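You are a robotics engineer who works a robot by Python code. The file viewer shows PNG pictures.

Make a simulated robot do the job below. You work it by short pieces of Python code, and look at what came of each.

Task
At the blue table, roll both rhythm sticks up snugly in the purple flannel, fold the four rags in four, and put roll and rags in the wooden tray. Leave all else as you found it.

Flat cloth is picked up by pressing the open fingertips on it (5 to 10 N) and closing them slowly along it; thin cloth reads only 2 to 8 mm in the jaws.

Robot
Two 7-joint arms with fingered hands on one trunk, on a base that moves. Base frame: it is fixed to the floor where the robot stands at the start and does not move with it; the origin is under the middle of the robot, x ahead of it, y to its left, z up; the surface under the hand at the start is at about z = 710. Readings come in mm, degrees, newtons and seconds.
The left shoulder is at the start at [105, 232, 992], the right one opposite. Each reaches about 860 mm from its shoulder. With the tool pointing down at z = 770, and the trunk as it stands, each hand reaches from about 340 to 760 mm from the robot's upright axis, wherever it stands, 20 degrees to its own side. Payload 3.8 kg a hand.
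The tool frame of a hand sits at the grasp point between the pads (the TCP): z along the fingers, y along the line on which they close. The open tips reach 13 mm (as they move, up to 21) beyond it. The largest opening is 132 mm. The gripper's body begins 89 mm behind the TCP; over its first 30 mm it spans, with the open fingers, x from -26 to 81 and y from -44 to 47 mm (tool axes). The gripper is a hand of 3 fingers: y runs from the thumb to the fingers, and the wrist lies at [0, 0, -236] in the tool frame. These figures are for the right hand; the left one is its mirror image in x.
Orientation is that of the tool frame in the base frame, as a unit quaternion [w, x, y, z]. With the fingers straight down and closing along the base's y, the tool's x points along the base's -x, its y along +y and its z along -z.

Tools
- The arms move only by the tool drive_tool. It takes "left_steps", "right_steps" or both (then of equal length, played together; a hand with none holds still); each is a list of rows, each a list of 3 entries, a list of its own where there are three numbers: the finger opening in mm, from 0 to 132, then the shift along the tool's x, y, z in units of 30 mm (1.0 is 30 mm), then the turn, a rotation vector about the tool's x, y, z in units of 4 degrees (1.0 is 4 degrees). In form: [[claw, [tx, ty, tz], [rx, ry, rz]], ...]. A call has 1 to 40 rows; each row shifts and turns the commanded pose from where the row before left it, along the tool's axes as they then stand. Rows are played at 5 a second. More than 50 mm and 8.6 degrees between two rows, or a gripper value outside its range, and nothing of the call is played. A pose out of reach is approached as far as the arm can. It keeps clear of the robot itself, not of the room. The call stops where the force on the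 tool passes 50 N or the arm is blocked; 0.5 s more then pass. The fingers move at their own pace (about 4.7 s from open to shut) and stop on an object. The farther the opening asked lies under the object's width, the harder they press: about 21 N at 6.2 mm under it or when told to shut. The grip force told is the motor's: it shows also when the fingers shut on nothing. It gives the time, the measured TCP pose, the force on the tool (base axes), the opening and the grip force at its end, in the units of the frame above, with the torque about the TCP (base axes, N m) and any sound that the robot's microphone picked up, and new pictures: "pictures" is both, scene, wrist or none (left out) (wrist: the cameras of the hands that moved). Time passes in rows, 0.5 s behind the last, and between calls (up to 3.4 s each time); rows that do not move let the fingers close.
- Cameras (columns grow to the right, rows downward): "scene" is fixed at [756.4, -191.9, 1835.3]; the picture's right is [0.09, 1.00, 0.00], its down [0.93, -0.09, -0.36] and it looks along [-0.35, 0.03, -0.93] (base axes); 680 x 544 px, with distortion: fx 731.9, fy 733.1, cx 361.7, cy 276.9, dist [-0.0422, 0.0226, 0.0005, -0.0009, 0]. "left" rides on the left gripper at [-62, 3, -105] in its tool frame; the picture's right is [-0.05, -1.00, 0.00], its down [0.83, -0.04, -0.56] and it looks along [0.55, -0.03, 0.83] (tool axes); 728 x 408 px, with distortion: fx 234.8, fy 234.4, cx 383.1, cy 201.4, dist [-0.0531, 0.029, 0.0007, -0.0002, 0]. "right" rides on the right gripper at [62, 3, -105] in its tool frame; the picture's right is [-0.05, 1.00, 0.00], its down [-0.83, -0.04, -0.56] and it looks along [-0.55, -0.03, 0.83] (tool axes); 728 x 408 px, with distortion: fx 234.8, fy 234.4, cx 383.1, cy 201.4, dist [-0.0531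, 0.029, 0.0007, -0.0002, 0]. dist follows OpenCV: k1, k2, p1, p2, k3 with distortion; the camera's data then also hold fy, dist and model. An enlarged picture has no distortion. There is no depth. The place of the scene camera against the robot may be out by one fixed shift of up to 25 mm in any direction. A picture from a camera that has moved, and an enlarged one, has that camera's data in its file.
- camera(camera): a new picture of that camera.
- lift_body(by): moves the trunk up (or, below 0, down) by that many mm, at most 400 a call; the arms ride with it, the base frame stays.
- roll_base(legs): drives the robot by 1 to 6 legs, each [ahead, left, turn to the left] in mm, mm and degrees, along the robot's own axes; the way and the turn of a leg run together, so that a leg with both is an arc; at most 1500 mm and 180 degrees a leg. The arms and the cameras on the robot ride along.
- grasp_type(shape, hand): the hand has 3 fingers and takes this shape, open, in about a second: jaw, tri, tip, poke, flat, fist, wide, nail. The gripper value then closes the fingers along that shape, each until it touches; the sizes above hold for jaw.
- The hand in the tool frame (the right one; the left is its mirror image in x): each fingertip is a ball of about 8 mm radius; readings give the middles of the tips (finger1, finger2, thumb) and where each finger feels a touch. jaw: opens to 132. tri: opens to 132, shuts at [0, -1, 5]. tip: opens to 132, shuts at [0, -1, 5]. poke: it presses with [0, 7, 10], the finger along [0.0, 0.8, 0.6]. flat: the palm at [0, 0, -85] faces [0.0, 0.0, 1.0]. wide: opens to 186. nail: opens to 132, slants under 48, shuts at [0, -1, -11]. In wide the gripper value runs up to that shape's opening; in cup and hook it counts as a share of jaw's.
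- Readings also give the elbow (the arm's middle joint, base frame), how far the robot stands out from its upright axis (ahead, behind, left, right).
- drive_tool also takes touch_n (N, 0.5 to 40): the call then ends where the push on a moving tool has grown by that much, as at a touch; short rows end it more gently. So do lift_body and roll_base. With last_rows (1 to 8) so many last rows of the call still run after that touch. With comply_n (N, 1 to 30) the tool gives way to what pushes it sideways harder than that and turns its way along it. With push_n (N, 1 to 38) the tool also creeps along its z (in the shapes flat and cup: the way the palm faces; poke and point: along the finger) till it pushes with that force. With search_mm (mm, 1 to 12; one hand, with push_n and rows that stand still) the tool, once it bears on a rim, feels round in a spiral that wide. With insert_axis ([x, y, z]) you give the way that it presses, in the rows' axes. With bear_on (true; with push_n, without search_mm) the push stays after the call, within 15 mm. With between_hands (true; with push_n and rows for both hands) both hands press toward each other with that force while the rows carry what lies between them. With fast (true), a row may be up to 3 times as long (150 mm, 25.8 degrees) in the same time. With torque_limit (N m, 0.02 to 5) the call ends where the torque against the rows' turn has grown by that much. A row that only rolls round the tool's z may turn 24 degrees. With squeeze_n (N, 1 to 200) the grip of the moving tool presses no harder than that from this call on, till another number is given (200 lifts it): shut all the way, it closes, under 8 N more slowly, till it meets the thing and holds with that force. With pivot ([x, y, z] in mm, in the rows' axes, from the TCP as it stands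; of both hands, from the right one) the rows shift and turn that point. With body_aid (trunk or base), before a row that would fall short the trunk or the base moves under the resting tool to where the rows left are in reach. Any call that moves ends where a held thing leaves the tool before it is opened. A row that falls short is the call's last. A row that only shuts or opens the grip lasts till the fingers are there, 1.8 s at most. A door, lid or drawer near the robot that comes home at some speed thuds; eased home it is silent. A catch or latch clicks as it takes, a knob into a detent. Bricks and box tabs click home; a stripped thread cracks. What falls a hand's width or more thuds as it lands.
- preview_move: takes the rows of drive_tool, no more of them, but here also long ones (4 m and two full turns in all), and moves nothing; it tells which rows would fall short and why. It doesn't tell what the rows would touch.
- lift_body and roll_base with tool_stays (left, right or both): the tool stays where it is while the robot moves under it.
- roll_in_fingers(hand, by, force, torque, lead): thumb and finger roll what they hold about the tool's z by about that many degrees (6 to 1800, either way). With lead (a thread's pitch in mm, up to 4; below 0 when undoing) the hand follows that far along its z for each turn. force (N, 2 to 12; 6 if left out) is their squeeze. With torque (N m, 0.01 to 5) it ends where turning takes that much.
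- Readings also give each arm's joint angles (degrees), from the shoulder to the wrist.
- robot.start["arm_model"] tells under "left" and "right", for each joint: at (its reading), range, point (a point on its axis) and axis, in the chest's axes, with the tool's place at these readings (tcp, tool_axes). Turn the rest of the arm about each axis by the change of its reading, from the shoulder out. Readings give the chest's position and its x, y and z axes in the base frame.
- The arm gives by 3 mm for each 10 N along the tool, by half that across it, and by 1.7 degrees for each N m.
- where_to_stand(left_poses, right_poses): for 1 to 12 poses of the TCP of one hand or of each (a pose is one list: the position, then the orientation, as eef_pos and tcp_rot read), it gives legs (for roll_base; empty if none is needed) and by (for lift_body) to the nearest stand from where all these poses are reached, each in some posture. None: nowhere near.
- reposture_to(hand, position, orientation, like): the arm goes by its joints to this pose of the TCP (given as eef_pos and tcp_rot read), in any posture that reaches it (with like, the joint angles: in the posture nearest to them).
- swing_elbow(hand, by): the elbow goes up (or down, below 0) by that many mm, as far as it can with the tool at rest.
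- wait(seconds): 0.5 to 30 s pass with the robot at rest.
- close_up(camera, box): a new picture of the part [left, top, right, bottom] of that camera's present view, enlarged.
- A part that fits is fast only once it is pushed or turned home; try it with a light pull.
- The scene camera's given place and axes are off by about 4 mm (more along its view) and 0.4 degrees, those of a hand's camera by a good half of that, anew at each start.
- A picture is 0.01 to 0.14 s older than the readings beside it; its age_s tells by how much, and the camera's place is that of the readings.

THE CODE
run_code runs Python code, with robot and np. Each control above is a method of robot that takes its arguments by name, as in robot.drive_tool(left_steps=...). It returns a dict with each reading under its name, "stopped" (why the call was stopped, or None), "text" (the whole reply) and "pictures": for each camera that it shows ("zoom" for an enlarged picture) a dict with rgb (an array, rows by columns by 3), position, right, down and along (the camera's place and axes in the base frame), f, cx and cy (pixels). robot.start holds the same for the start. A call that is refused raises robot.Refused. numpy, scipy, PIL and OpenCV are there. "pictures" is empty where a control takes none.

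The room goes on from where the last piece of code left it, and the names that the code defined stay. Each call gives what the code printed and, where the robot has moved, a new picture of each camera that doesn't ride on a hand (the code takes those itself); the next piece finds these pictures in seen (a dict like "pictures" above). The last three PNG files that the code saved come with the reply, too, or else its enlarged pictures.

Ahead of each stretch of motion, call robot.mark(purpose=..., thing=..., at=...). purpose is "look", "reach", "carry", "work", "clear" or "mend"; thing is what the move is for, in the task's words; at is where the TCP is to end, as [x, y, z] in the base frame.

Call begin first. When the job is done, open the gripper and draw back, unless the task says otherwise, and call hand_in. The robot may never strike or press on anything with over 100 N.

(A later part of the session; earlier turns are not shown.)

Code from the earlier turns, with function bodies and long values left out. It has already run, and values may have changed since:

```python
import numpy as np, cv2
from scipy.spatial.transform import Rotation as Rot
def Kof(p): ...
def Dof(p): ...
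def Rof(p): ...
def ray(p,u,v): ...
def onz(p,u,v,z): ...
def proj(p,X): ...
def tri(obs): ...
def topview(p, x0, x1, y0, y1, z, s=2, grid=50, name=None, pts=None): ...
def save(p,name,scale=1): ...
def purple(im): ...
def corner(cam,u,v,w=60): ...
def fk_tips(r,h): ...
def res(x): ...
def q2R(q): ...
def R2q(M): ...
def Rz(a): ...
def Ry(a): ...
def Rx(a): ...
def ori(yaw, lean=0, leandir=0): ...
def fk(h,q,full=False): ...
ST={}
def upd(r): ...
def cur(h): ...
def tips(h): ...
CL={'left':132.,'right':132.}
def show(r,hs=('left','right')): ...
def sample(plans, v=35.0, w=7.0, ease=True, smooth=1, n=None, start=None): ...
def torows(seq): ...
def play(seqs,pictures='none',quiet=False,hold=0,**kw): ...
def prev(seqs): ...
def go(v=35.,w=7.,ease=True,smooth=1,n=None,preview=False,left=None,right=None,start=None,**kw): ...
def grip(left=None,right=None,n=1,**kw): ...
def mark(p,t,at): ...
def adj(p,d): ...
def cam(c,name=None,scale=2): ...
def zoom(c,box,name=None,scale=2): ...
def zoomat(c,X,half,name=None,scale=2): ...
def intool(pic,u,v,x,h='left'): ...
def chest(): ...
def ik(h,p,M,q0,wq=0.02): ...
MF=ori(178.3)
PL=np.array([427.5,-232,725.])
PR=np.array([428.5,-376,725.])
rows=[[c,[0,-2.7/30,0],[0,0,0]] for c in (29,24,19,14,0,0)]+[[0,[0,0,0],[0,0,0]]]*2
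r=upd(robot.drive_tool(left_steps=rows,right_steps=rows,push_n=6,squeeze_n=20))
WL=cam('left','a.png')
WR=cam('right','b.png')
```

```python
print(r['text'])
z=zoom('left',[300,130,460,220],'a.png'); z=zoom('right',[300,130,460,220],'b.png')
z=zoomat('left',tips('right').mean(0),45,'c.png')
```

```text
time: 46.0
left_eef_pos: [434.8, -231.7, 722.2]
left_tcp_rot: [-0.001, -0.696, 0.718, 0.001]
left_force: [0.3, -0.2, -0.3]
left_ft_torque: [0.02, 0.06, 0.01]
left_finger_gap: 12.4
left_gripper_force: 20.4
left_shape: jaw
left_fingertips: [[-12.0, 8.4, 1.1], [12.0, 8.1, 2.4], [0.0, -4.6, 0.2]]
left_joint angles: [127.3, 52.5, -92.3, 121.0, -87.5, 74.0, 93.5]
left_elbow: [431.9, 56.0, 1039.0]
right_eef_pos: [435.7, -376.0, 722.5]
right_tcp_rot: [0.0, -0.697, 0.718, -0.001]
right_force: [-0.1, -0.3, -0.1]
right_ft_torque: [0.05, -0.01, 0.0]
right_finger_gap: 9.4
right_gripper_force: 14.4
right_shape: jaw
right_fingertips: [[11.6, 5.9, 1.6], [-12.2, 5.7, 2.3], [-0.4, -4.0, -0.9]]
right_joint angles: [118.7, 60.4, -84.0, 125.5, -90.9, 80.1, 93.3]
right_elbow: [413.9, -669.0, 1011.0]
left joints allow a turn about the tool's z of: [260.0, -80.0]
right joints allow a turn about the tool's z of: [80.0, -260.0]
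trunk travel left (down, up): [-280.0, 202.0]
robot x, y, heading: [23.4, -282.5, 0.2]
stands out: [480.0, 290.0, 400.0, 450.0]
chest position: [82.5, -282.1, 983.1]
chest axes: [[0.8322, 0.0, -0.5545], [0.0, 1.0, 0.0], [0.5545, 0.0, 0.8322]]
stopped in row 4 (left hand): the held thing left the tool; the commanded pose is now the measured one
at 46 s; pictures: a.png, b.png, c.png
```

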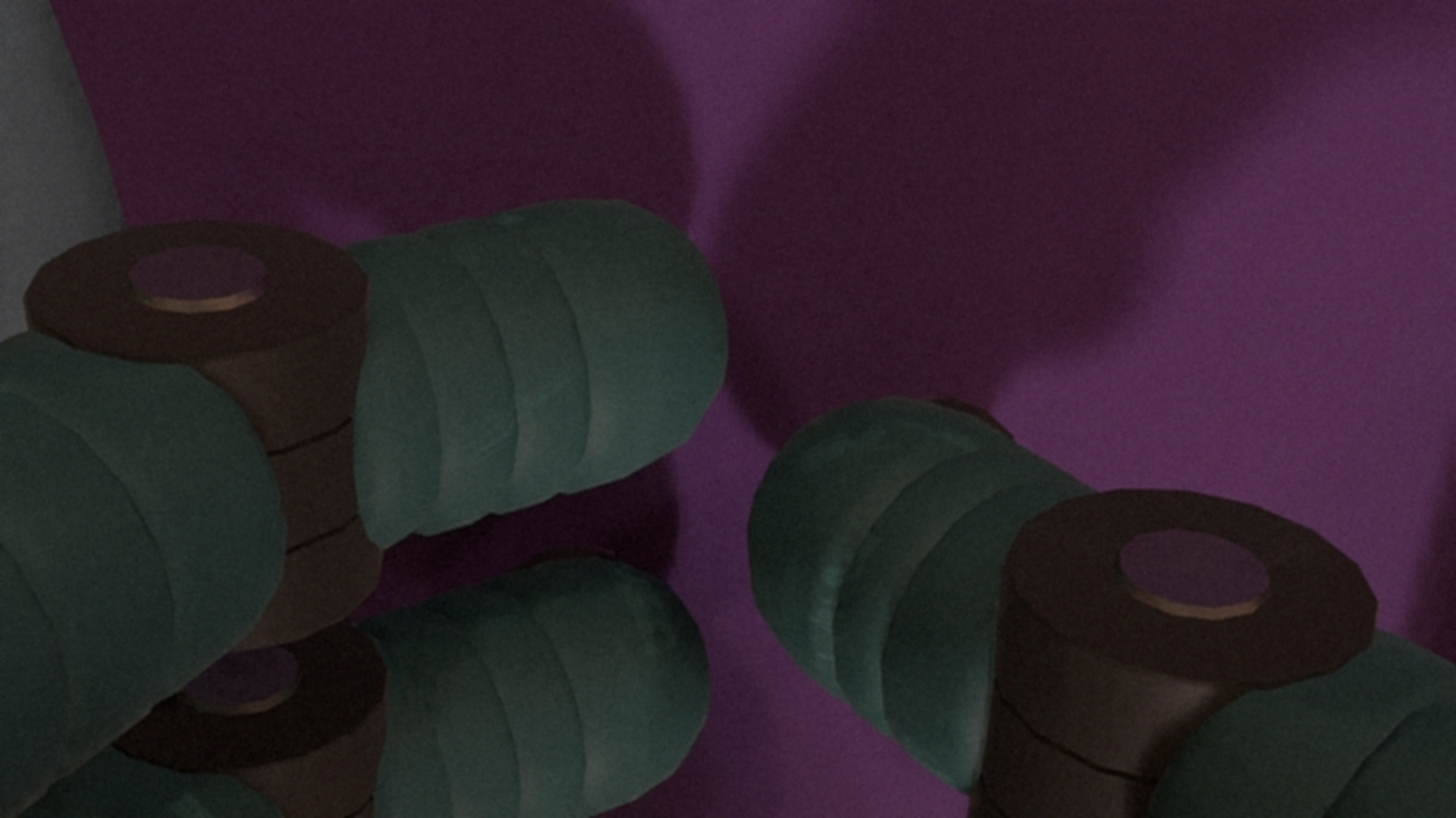

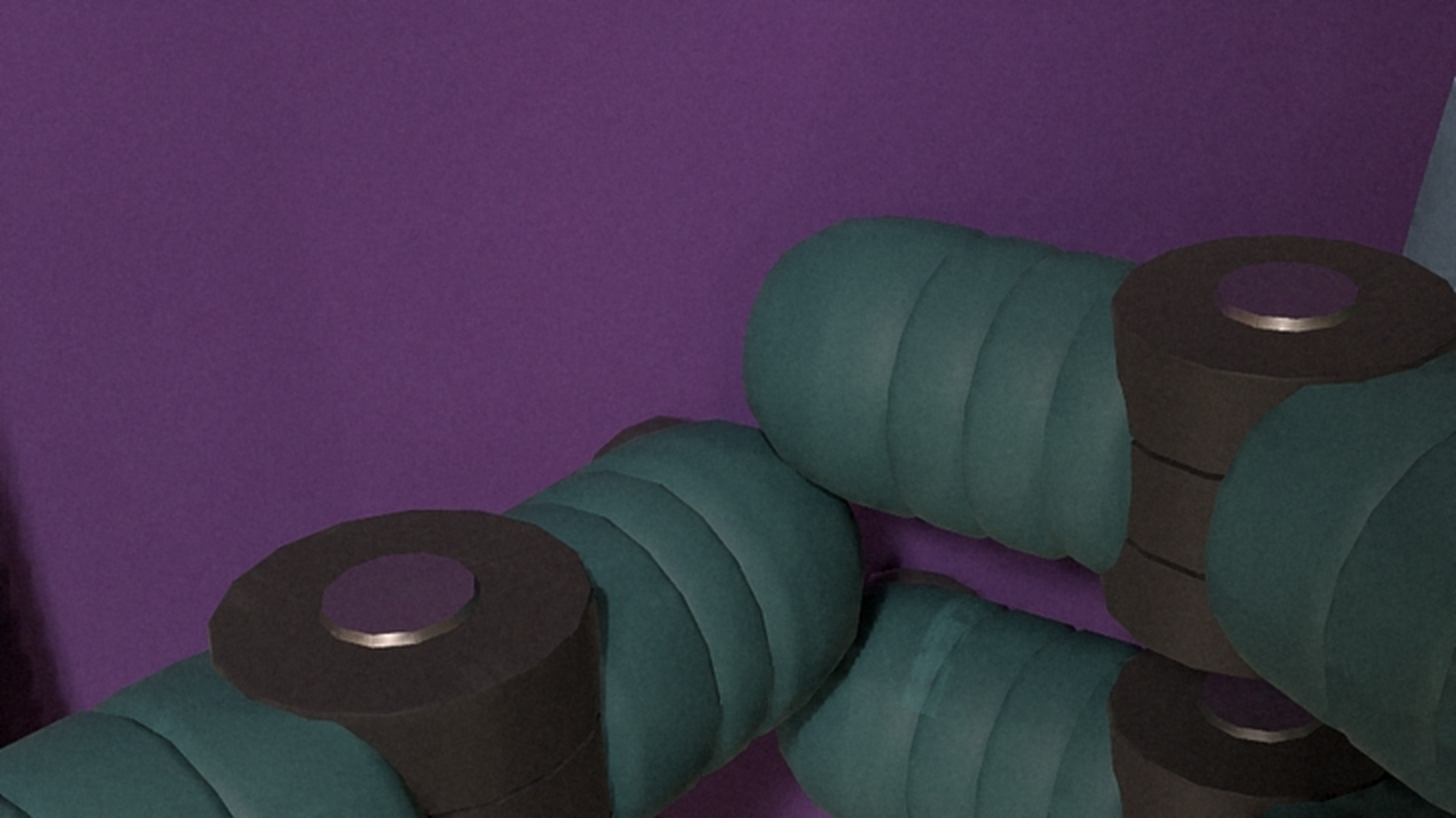

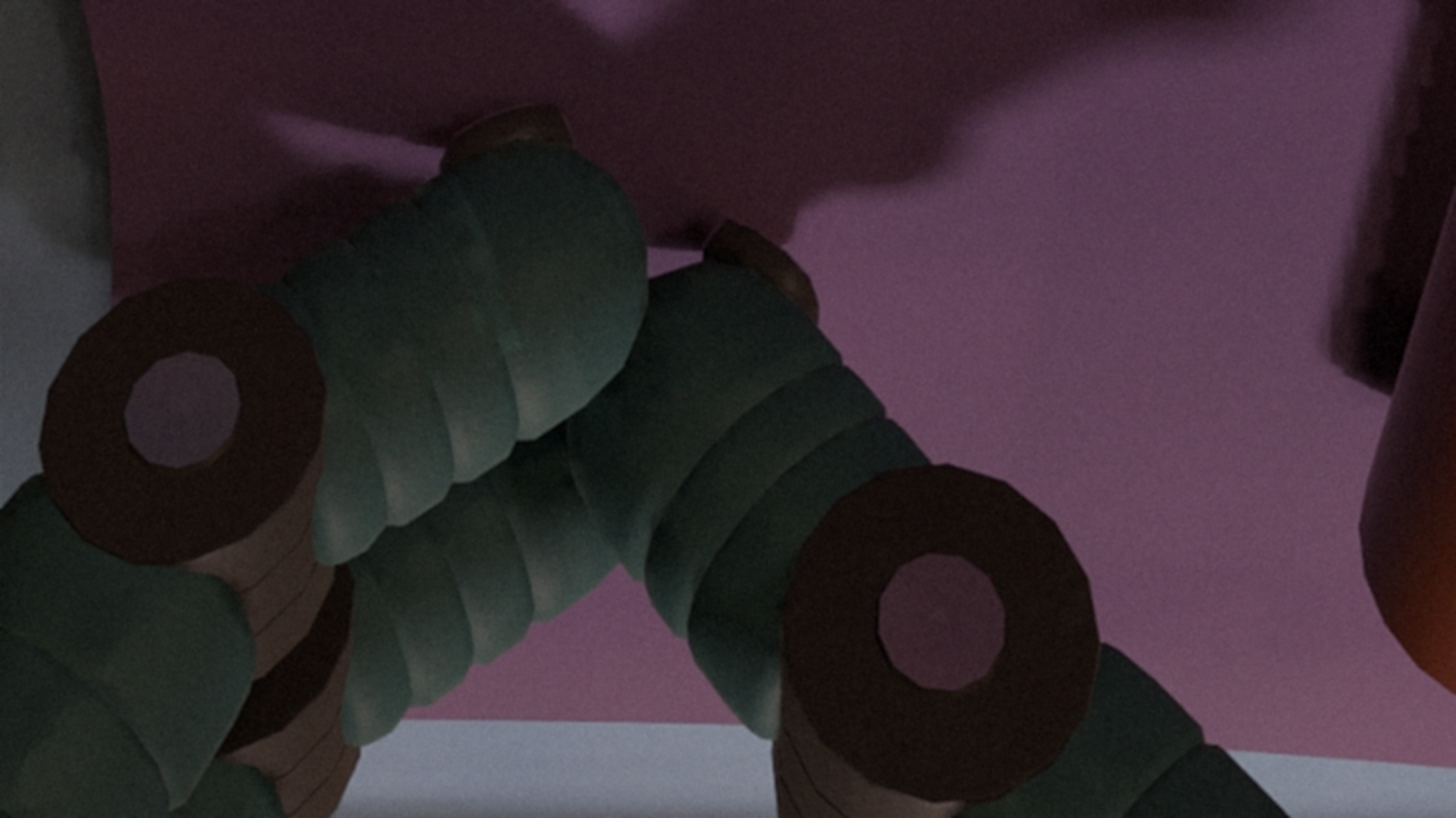

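```python
print(onz(WL,624/2,295/2,709.5),onz(WL,650/2,520/2,709.5),onz(WR,915/2,300/2,709.5),onz(WR,880/2,520/2,709.5))
PL=np.array([428,-232,725.5]); PR=np.array([429,-376,725.5])
mark('mend','purple flannel, near edge',PL)
r=go(left=[([433,-232,730],MF,42),(PL+[0,0,5],MF,42,2),(PL,MF,42)],right=[([434,-376,730],MF,42),(PR+[0,0,5],MF,42,2),(PR,MF,42)],v=4,smooth=0)
print(ST['left_fingertips'],ST['right_fingertips'])
rows=[[42,[0,0,0],[0,0,0]]]*4
r=upd(robot.drive_tool(left_steps=rows,right_steps=rows,push_n=8)); show(r)
print(ST['left_fingertips'],ST['right_fingertips'])
rows=[[c,[0,-0.75/30,0],[0,0,0]] for c in (39,39,36,36,33,33)]
r=upd(robot.drive_tool(left_steps=rows,right_steps=rows,push_n=8,squeeze_n=200)); show(r); CL['left']=CL['right']=33
print(ST['left_fingertips'],ST['right_fingertips'])
z=zoomat('left',tips('right').mean(0),70,'c.png');z=zoom('left',[250,80,520,232],'a.png');z=zoom('right',[250,80,520,232],'b.png')
```

```text
[ 397.92748905 -214.597625    709.5       ] [ 394.8603498  -299.49939391  709.5       ] [ 395.35606949 -389.87495049  709.5       ] [ 400.10213347 -306.67850263  709.5       ]
t 47.7 stopped: None
  left [ 428.  -232.2  725.2] yaw 178.2 z [-0.  0. -1.] F [0.3, -0.2, -0.2] gap 43.0 gf 0.0 q [128, 52, -92, 122, -88, 74, 95]
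  right [ 429.2 -375.8  726.1] yaw 178.3 z [ 0. -0. -1.] F [-0.2, -0.3, 0.1] gap 43.3 gf 0.0 q [119, 60, -84, 127, -91, 80, 95]
  | left joints allow a turn about the tool's z of: [260.0, -80.0]
  | right joints allow a turn about the tool's z of: [70.0, -260.0]
[[-12.5, 28.6, 5.6], [12.4, 28.5, 5.3], [0.0, -30.4, 3.8]] [[10.8, 29.6, 4.5], [-12.5, 29.0, 5.2], [-0.2, -29.8, 4.0]]
t 49.0 stopped: None
  left [ 427.  -232.4  723.8] yaw 178.2 z [-0.01  0.   -1.  ] F [0.4, 1.4, 9.3] gap 42.2 gf 0.1 q [127, 52, -92, 122, -88, 74, 94]
  right [ 428.6 -375.6  725.3] yaw 178.4 z [ 0. -0. -1.] F [-0.5, -1.8, 10.5] gap 41.3 gf 0.2 q [119, 60, -84, 127, -91, 80, 94]
  | left_mean force: [0.17, 0.81, 6.8]
  | right_mean force: [-0.24, -1.28, 7.98]
  | left joints allow a turn about the tool's z of: [260.0, -70.0]
  | right joints allow a turn about the tool's z of: [70.0, -260.0]
[[-11.6, 27.5, 6.0], [12.5, 28.1, 4.4], [0.0, -30.4, 3.8]] [[11.8, 29.0, 4.3], [-12.5, 29.0, 5.2], [-0.2, -29.8, 4.0]]
t 51.5 stopped: stopped in row 6 (left hand): the held thing left the tool; the commanded pose is now the measured one
  left [ 431.9 -232.7  724.5] yaw 178.3 z [-0. -0. -1.] F [1.5, -0.2, 4.6] gap 34.2 gf 0.0 q [127, 52, -92, 121, -87, 74, 94]
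  right [ 432.3 -376.   724.3] yaw 178.3 z [ 0. -0. -1.] F [-0.6, -0.5, 3.4] gap 21.1 gf 5.4 q [118, 60, -84, 126, -91, 80, 94]
  | left joints allow a turn about the tool's z of: [260.0, -80.0]
  | right joints allow a turn about the tool's z of: [80.0, -260.0]
  | stopped in row 6 (left hand): the held thing left the tool; the commanded pose is now the measured one
[[-12.2, 24.4, 5.5], [11.2, 25.4, 4.5], [-0.1, -24.7, 3.9]] [[12.4, 16.3, 4.4], [-12.3, 16.3, 4.1], [0.3, -16.0, 3.4]]
at 52 s; pictures: scene, c.png, a.png, b.png
```

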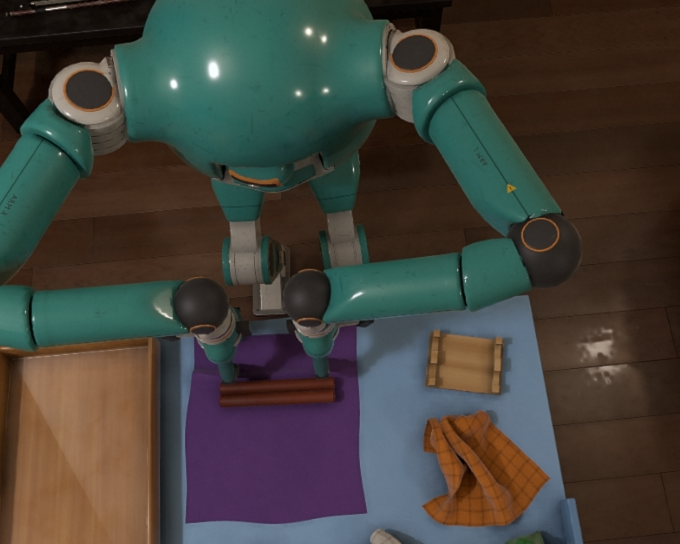

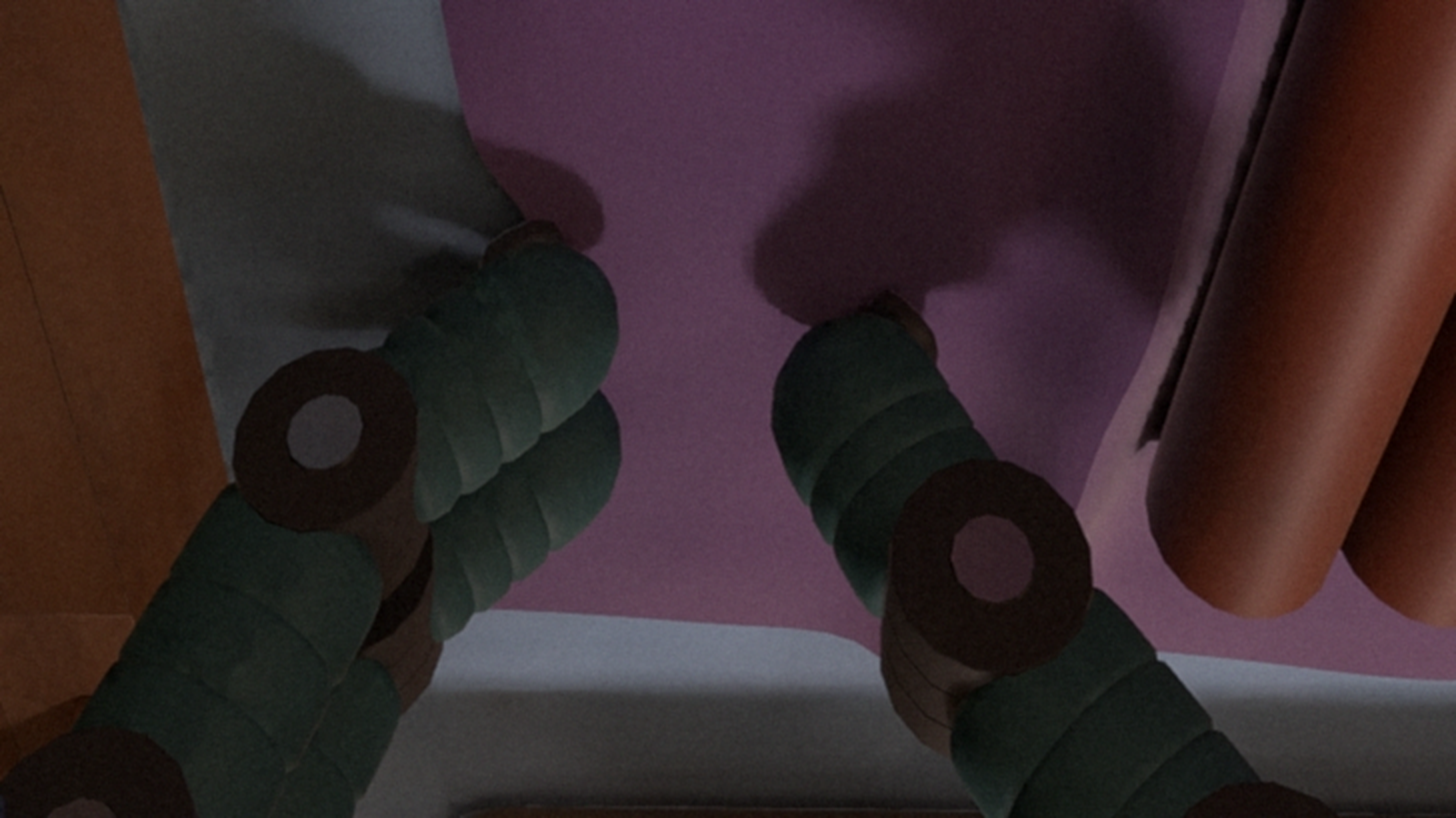

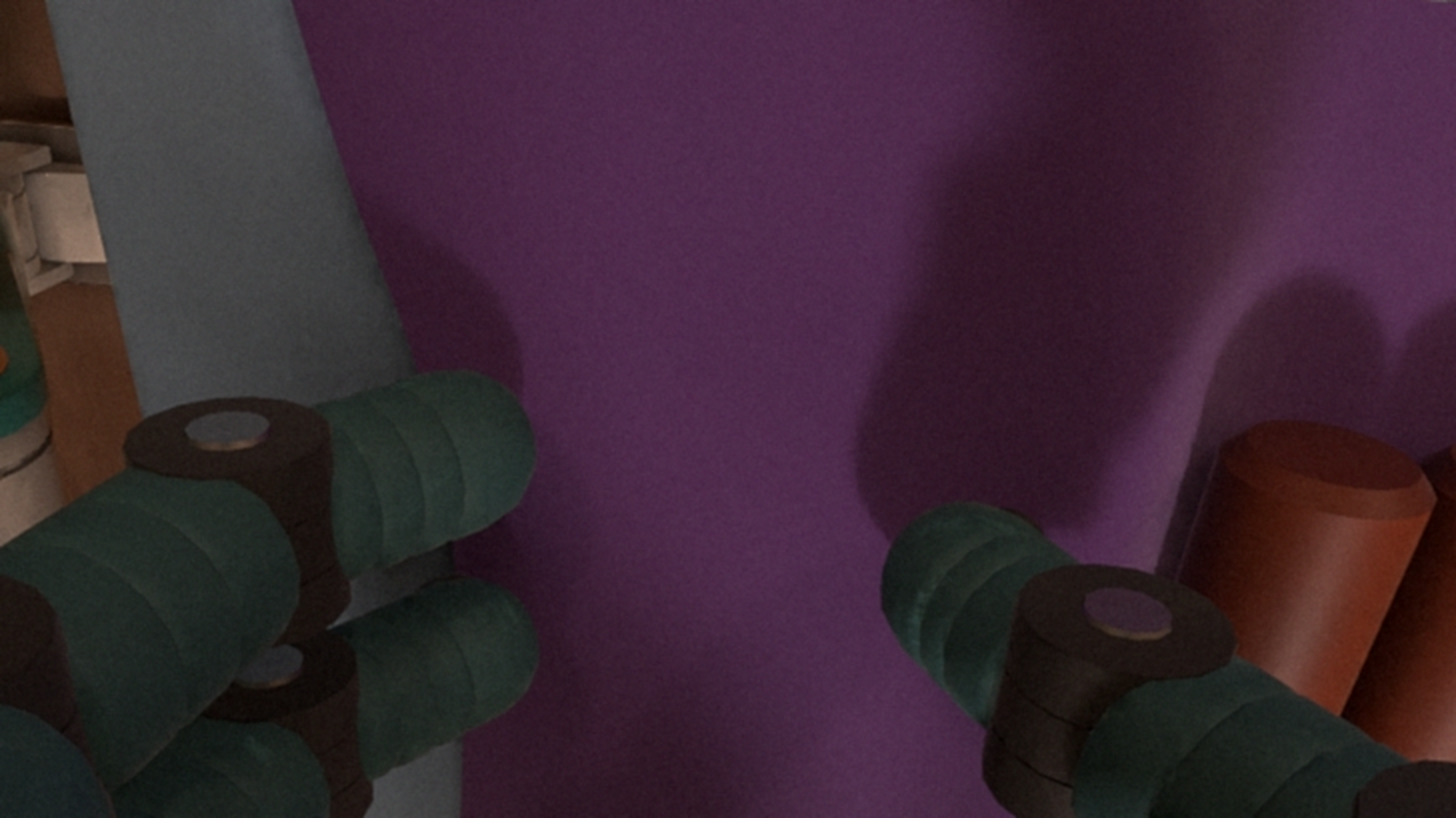

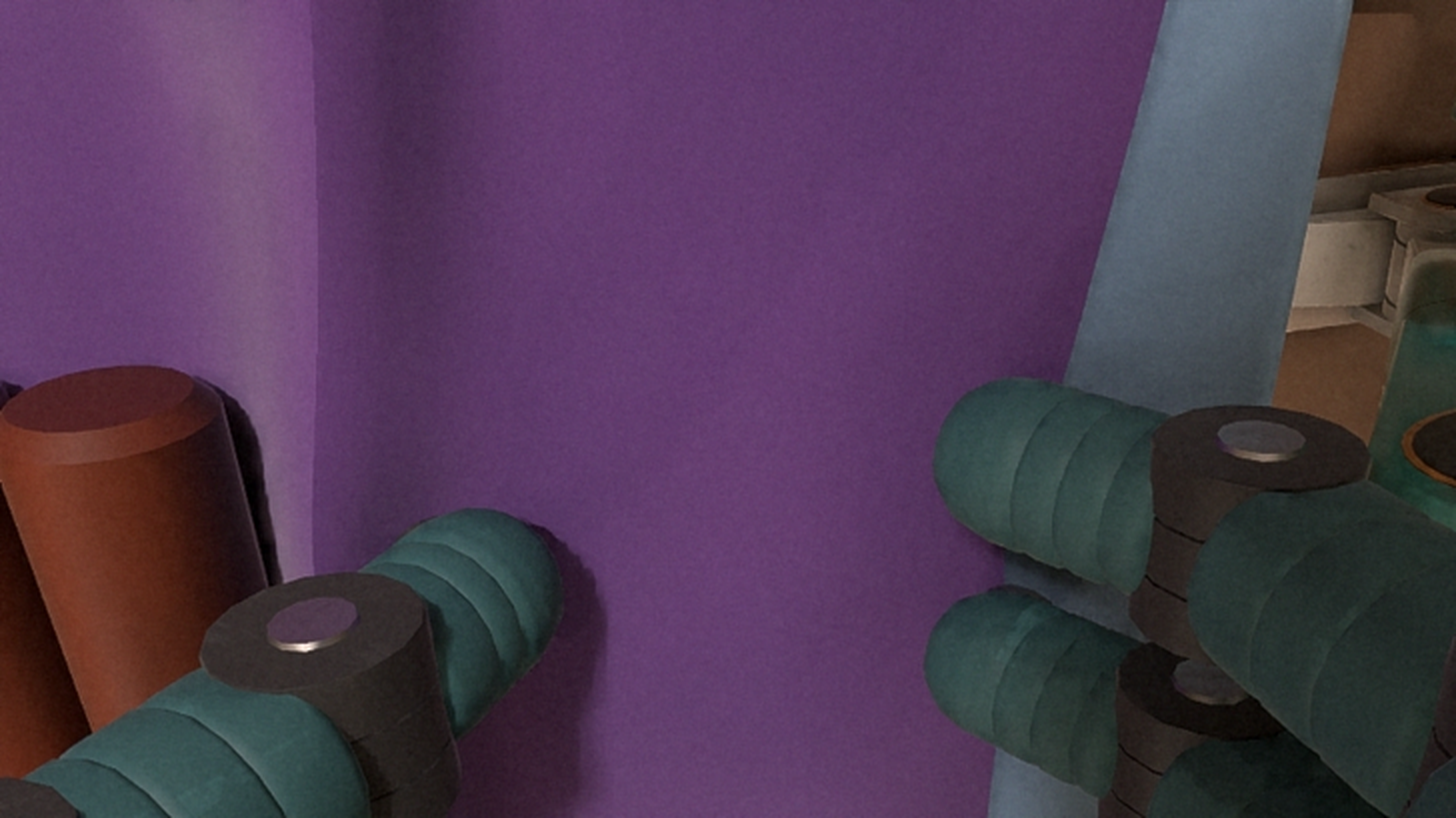

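```python
print(ST['left_ft_torque'],ST['left_force'],ST['right_ft_torque'],ST['right_force'])
Zs=zoom('scene',[170,310,400,494]); topview(Zs,370,620,-480,-150,709.5,4,grid=20,name='a.png',pts=list(tips('left'))+list(tips('right')))
WL=cam('left','b.png'); WR=cam('right','c.png')
```

```text
[0.03, 0.13, 0.0] [1.5, -0.2, 4.6] [0.03, 0.08, 0.0] [-0.6, -0.5, 3.4]
at 52 s; pictures: a.png, b.png, c.png
```

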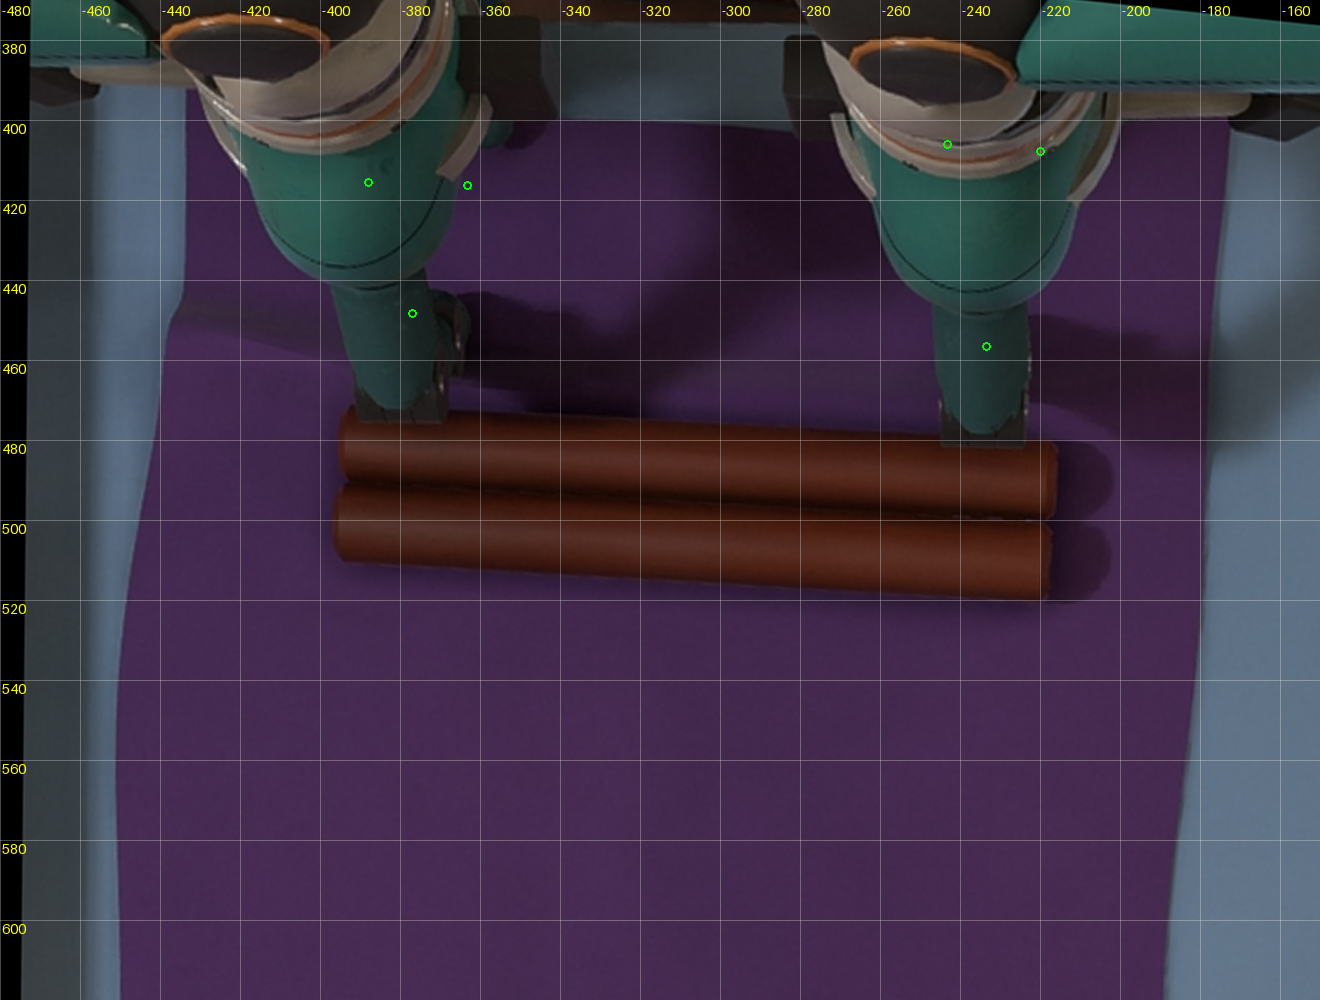

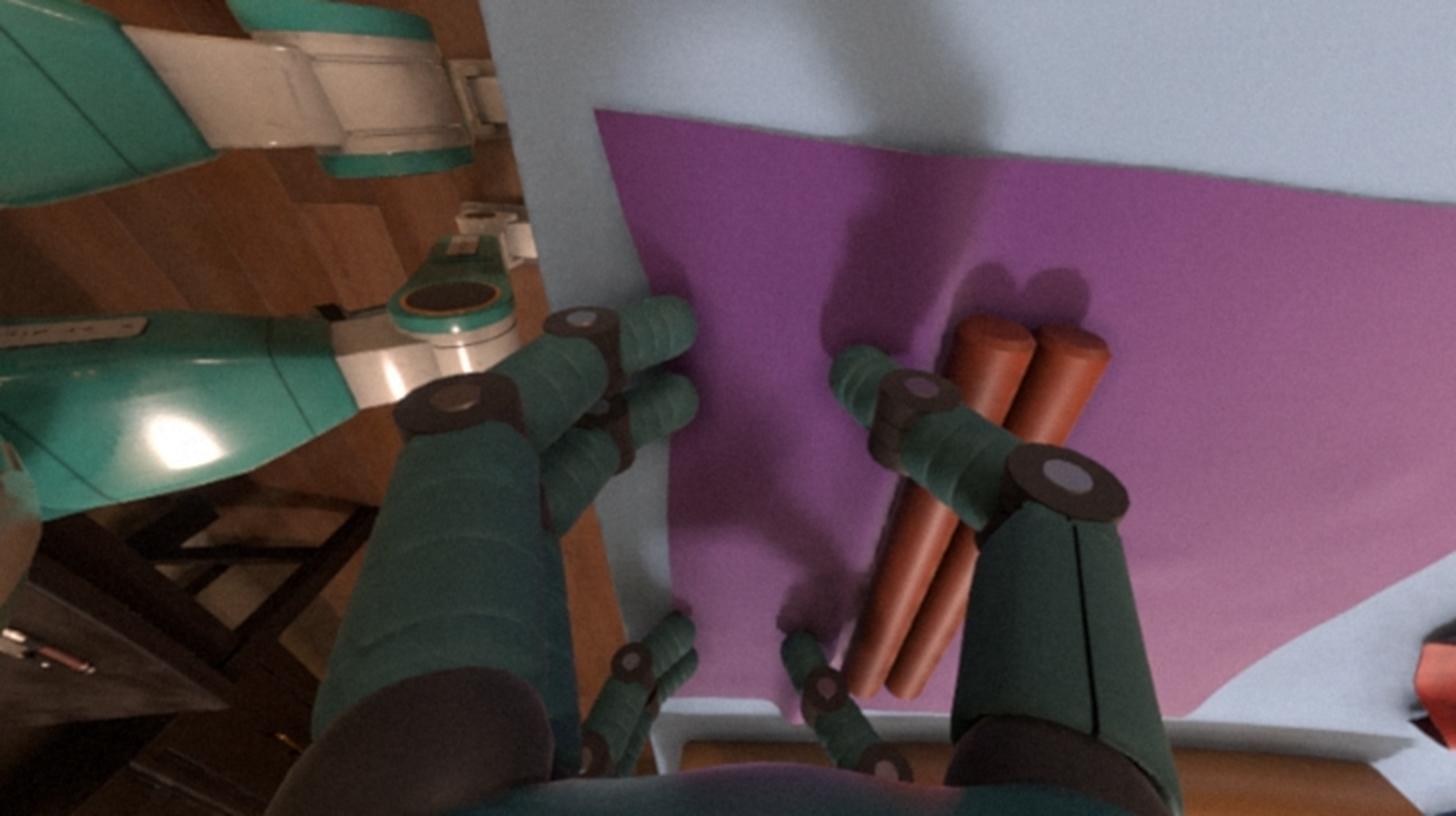

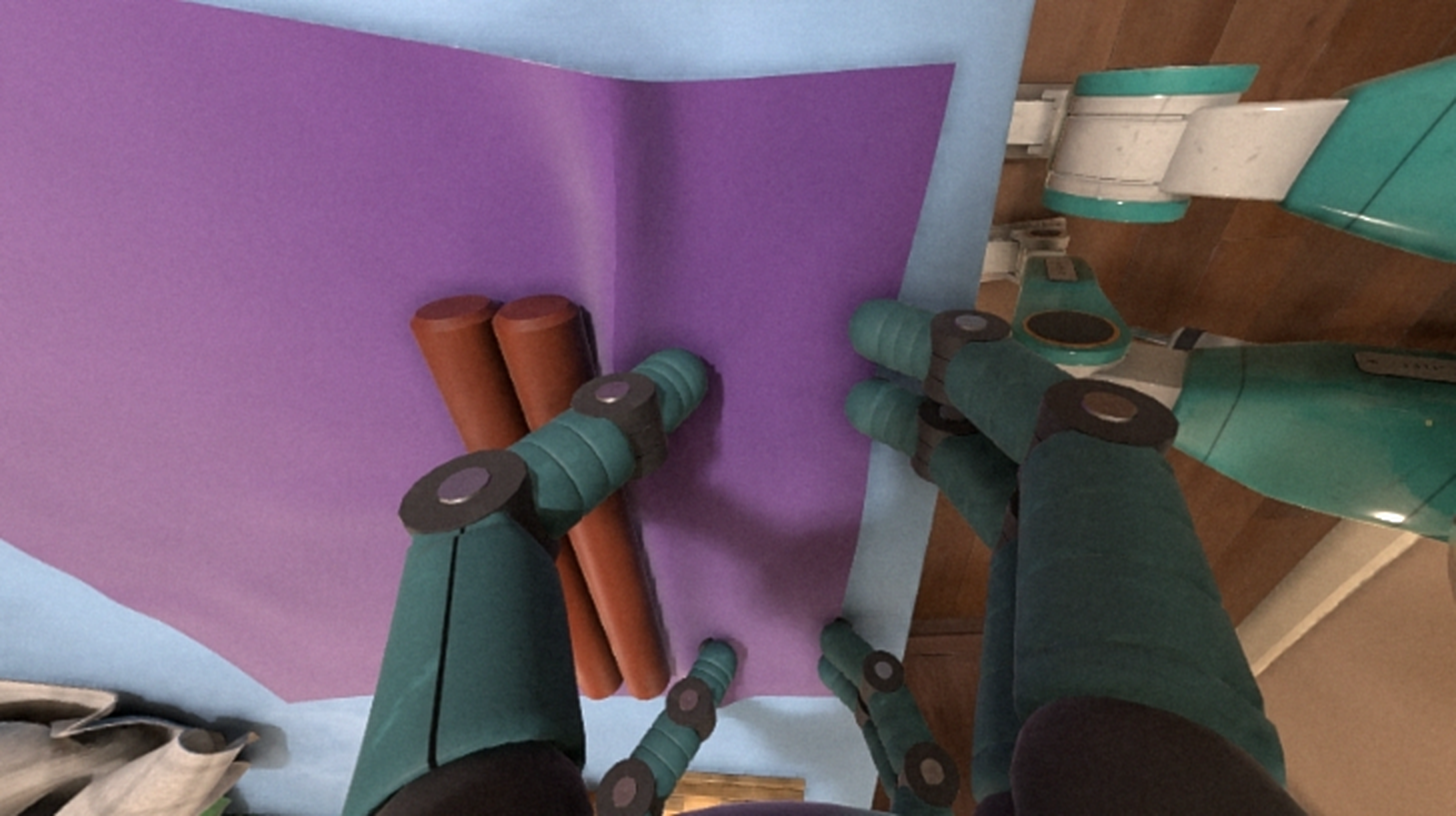

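```python
mark('mend','purple flannel, near edge',[432,-232,723])
rows=[[33,[0,0,0],[-2.5/4,0,0]]]+[[33,[0,0,0],[0,0,0]]]*4
# check the sign: the thumb (tool -y) must go down
M=cur('left')[1]; print((M@Rot.from_rotvec(np.radians([-2.5,0,0])).as_matrix()@[0,-25,5])[2],(M@[0,-25,5])[2])
r=upd(robot.drive_tool(left_steps=rows,right_steps=rows,push_n=8)); show(r)
print(ST['left_ft_torque'],ST['right_ft_torque'],ST['left_fingertips'],ST['right_fingertips'])
```

```text
-6.120180461454302 -5.034793585357134
t 54.0 stopped: None
  left [ 432.  -232.8  725. ] yaw 178.3 z [-0.04  0.   -1.  ] F [0.4, -0.1, 9.5] gap 31.3 gf 0.1 q [127, 52, -91, 120, -85, 75, 92]
  right [ 433.7 -375.9  725.9] yaw 178.2 z [-0.03  0.   -1.  ] F [1.6, -0.5, 9.4] gap 33.8 gf 0.0 q [118, 60, -83, 124, -89, 80, 92]
  | left_mean force: [0.78, 0.22, 8.44]
  | right_mean force: [0.71, -0.76, 8.6]
  | left joints allow a turn about the tool's z of: [260.0, -80.0]
  | right joints allow a turn about the tool's z of: [80.0, -260.0]
[0.0, -0.24, -0.01] [0.04, -0.25, 0.0] [[-12.3, 23.8, 5.0], [12.3, 25.0, 6.0], [-0.1, -24.7, 3.9]] [[11.6, 24.8, 5.1], [-11.7, 25.4, 4.2], [0.0, -26.1, 4.0]]
at 54 s; pictures: scene
```

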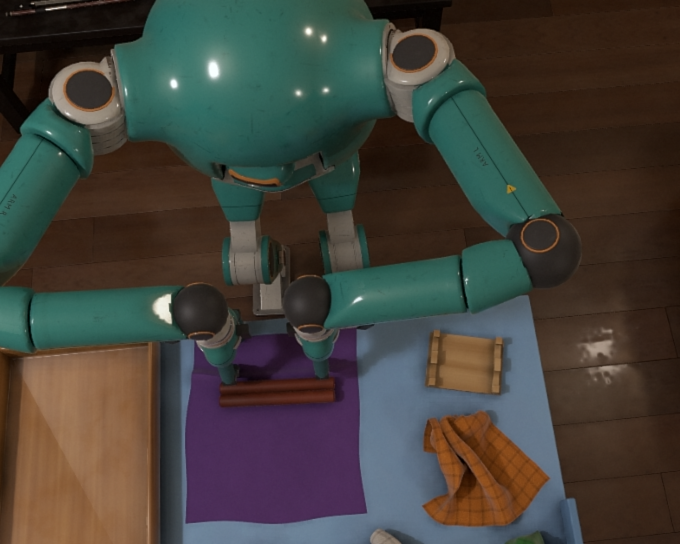

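```python
rows=[[33,[0,0,0],[1.15/4,0,0]]]+[[33,[0,0,0],[0,0,0]]]*3
r=upd(robot.drive_tool(left_steps=rows,right_steps=rows,push_n=10)); show(r)
print(ST['left_ft_torque'],ST['right_ft_torque'])
lev=[ST[h+'_ft_torque'][1]/ST[h+'_force'][2]*1000 for h in ('left','right')]; print(lev)
if max(abs(x) for x in lev)<19:
    mark('work','purple flannel, near edge',[432,-232,723])
    rows=[[0,[0,0,0],[0,0,0]]]*2
    r=upd(robot.drive_tool(left_steps=rows,right_steps=rows,push_n=10,squeeze_n=7)); show(r); CL['left']=CL['right']=0
    print(ST['left_ft_torque'],ST['right_ft_torque'],ST['left_fingertips'],ST['right_fingertips'])
    z=zoomat('left',tips('right').mean(0),70,'c.png');z=zoom('left',[250,80,520,232],'a.png');z=zoom('right',[250,80,520,232],'b.png')
```

```text
t 55.3 stopped: None
  left [ 431.4 -232.9  723.8] yaw 178.2 z [-0.02 -0.   -1.  ] F [-1.0, 0.7, 8.4] gap 35.0 gf 0.1 q [127, 52, -91, 120, -86, 75, 93]
  right [ 433.6 -375.6  725.8] yaw 178.2 z [-0.01  0.   -1.  ] F [1.2, -0.7, 10.3] gap 32.5 gf 0.1 q [118, 61, -83, 125, -90, 80, 93]
  | left_mean force: [-0.68, 0.98, 9.35]
  | right_mean force: [1.26, -1.01, 9.98]
  | left joints allow a turn about the tool's z of: [260.0, -80.0]
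  | right joints allow a turn about the tool's z of: [80.0, -260.0]
[0.03, -0.1, 0.03] [0.02, -0.3, 0.0]
[-11.904761904761903, -29.126213592233007]
at 55 s; pictures: scene
```

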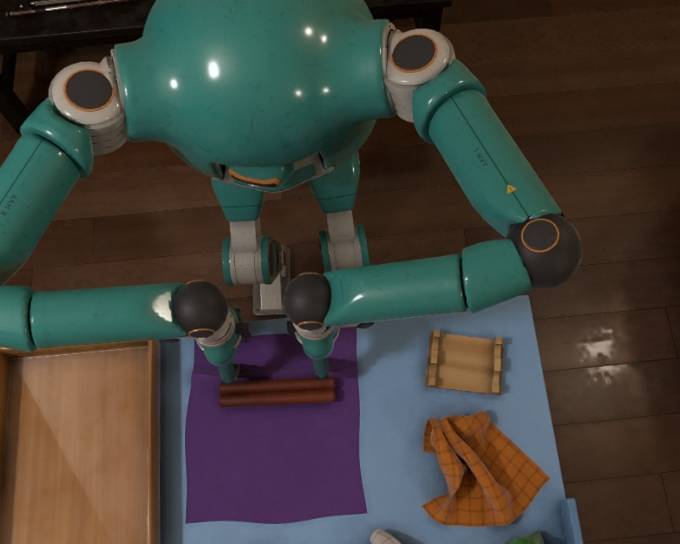

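```python
z3=[[33,[0,0,0],[0,0,0]]]*2
r=upd(robot.drive_tool(left_steps=[[33,[0,0,0],[.25/4,0,0]]]+z3,right_steps=[[33,[0,0,0],[.7/4,0,0]]]+z3,push_n=10)); show(r)
print(ST['left_ft_torque'],ST['right_ft_torque'])
lev=[ST[h+'_ft_torque'][1]/ST[h+'_force'][2]*1000 for h in ('left','right')]; print(lev)
if max(abs(x) for x in lev)<21:
    mark('work','purple flannel, near edge',[432,-232,723])
    rows=[[0,[0,0,0],[0,0,0]]]*2
    r=upd(robot.drive_tool(left_steps=rows,right_steps=rows,push_n=10,squeeze_n=7)); show(r); CL['left']=CL['right']=0
    print(ST['left_ft_torque'],ST['right_ft_torque'],ST['left_fingertips'],ST['right_fingertips'])
    z=zoomat('left',tips('right').mean(0),70,'c.png');z=zoom('left',[250,80,520,232],'a.png');z=zoom('right',[250,80,520,232],'b.png')
```

```text
t 56.1 stopped: None
  left [ 431.2 -232.8  724.2] yaw 178.3 z [-0.02 -0.   -1.  ] F [-1.0, -0.4, 9.3] gap 33.2 gf 0.0 q [127, 52, -92, 121, -87, 74, 93]
  right [ 433.3 -375.7  725.3] yaw 178.5 z [-0.  0. -1.] F [1.0, -0.1, 9.5] gap 33.6 gf 0.1 q [118, 61, -83, 126, -90, 80, 93]
  | left_mean force: [-1.06, -0.52, 9.82]
  | right_mean force: [0.77, 0.4, 9.35]
  | left joints allow a turn about the tool's z of: [260.0, -80.0]
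  | right joints allow a turn about the tool's z of: [80.0, -260.0]
[0.04, -0.13, 0.0] [0.03, -0.19, 0.0]
[-13.978494623655912, -20.0]
t 58.7 stopped: None
  left [ 432.3 -233.   724.3] yaw 178.3 z [-0.02 -0.   -1.  ] F [1.8, -0.6, 8.5] gap 0.0 gf 6.8 q [127, 52, -91, 121, -87, 74, 93]
  right [ 433.7 -375.5  725.3] yaw 178.5 z [-0.01  0.   -1.  ] F [0.6, 0.4, 9.6] gap 0.0 gf 6.7 q [118, 60, -83, 126, -90, 80, 93]
  | left_mean force: [1.55, -0.48, 8.76]
  | right_mean force: [0.74, 0.66, 9.29]
  | left joints allow a turn about the tool's z of: [260.0, -80.0]
  | right joints allow a turn about the tool's z of: [80.0, -260.0]
[0.0, -0.01, 0.0] [0.04, -0.07, 0.01] [[-11.9, 5.2, 5.5], [11.7, 5.0, 5.1], [-0.2, -9.4, 3.8]] [[11.7, 3.7, 5.1], [-11.4, 4.9, 5.8], [-0.1, -8.4, 3.8]]
at 59 s; pictures: scene, c.png, a.png, b.png
```

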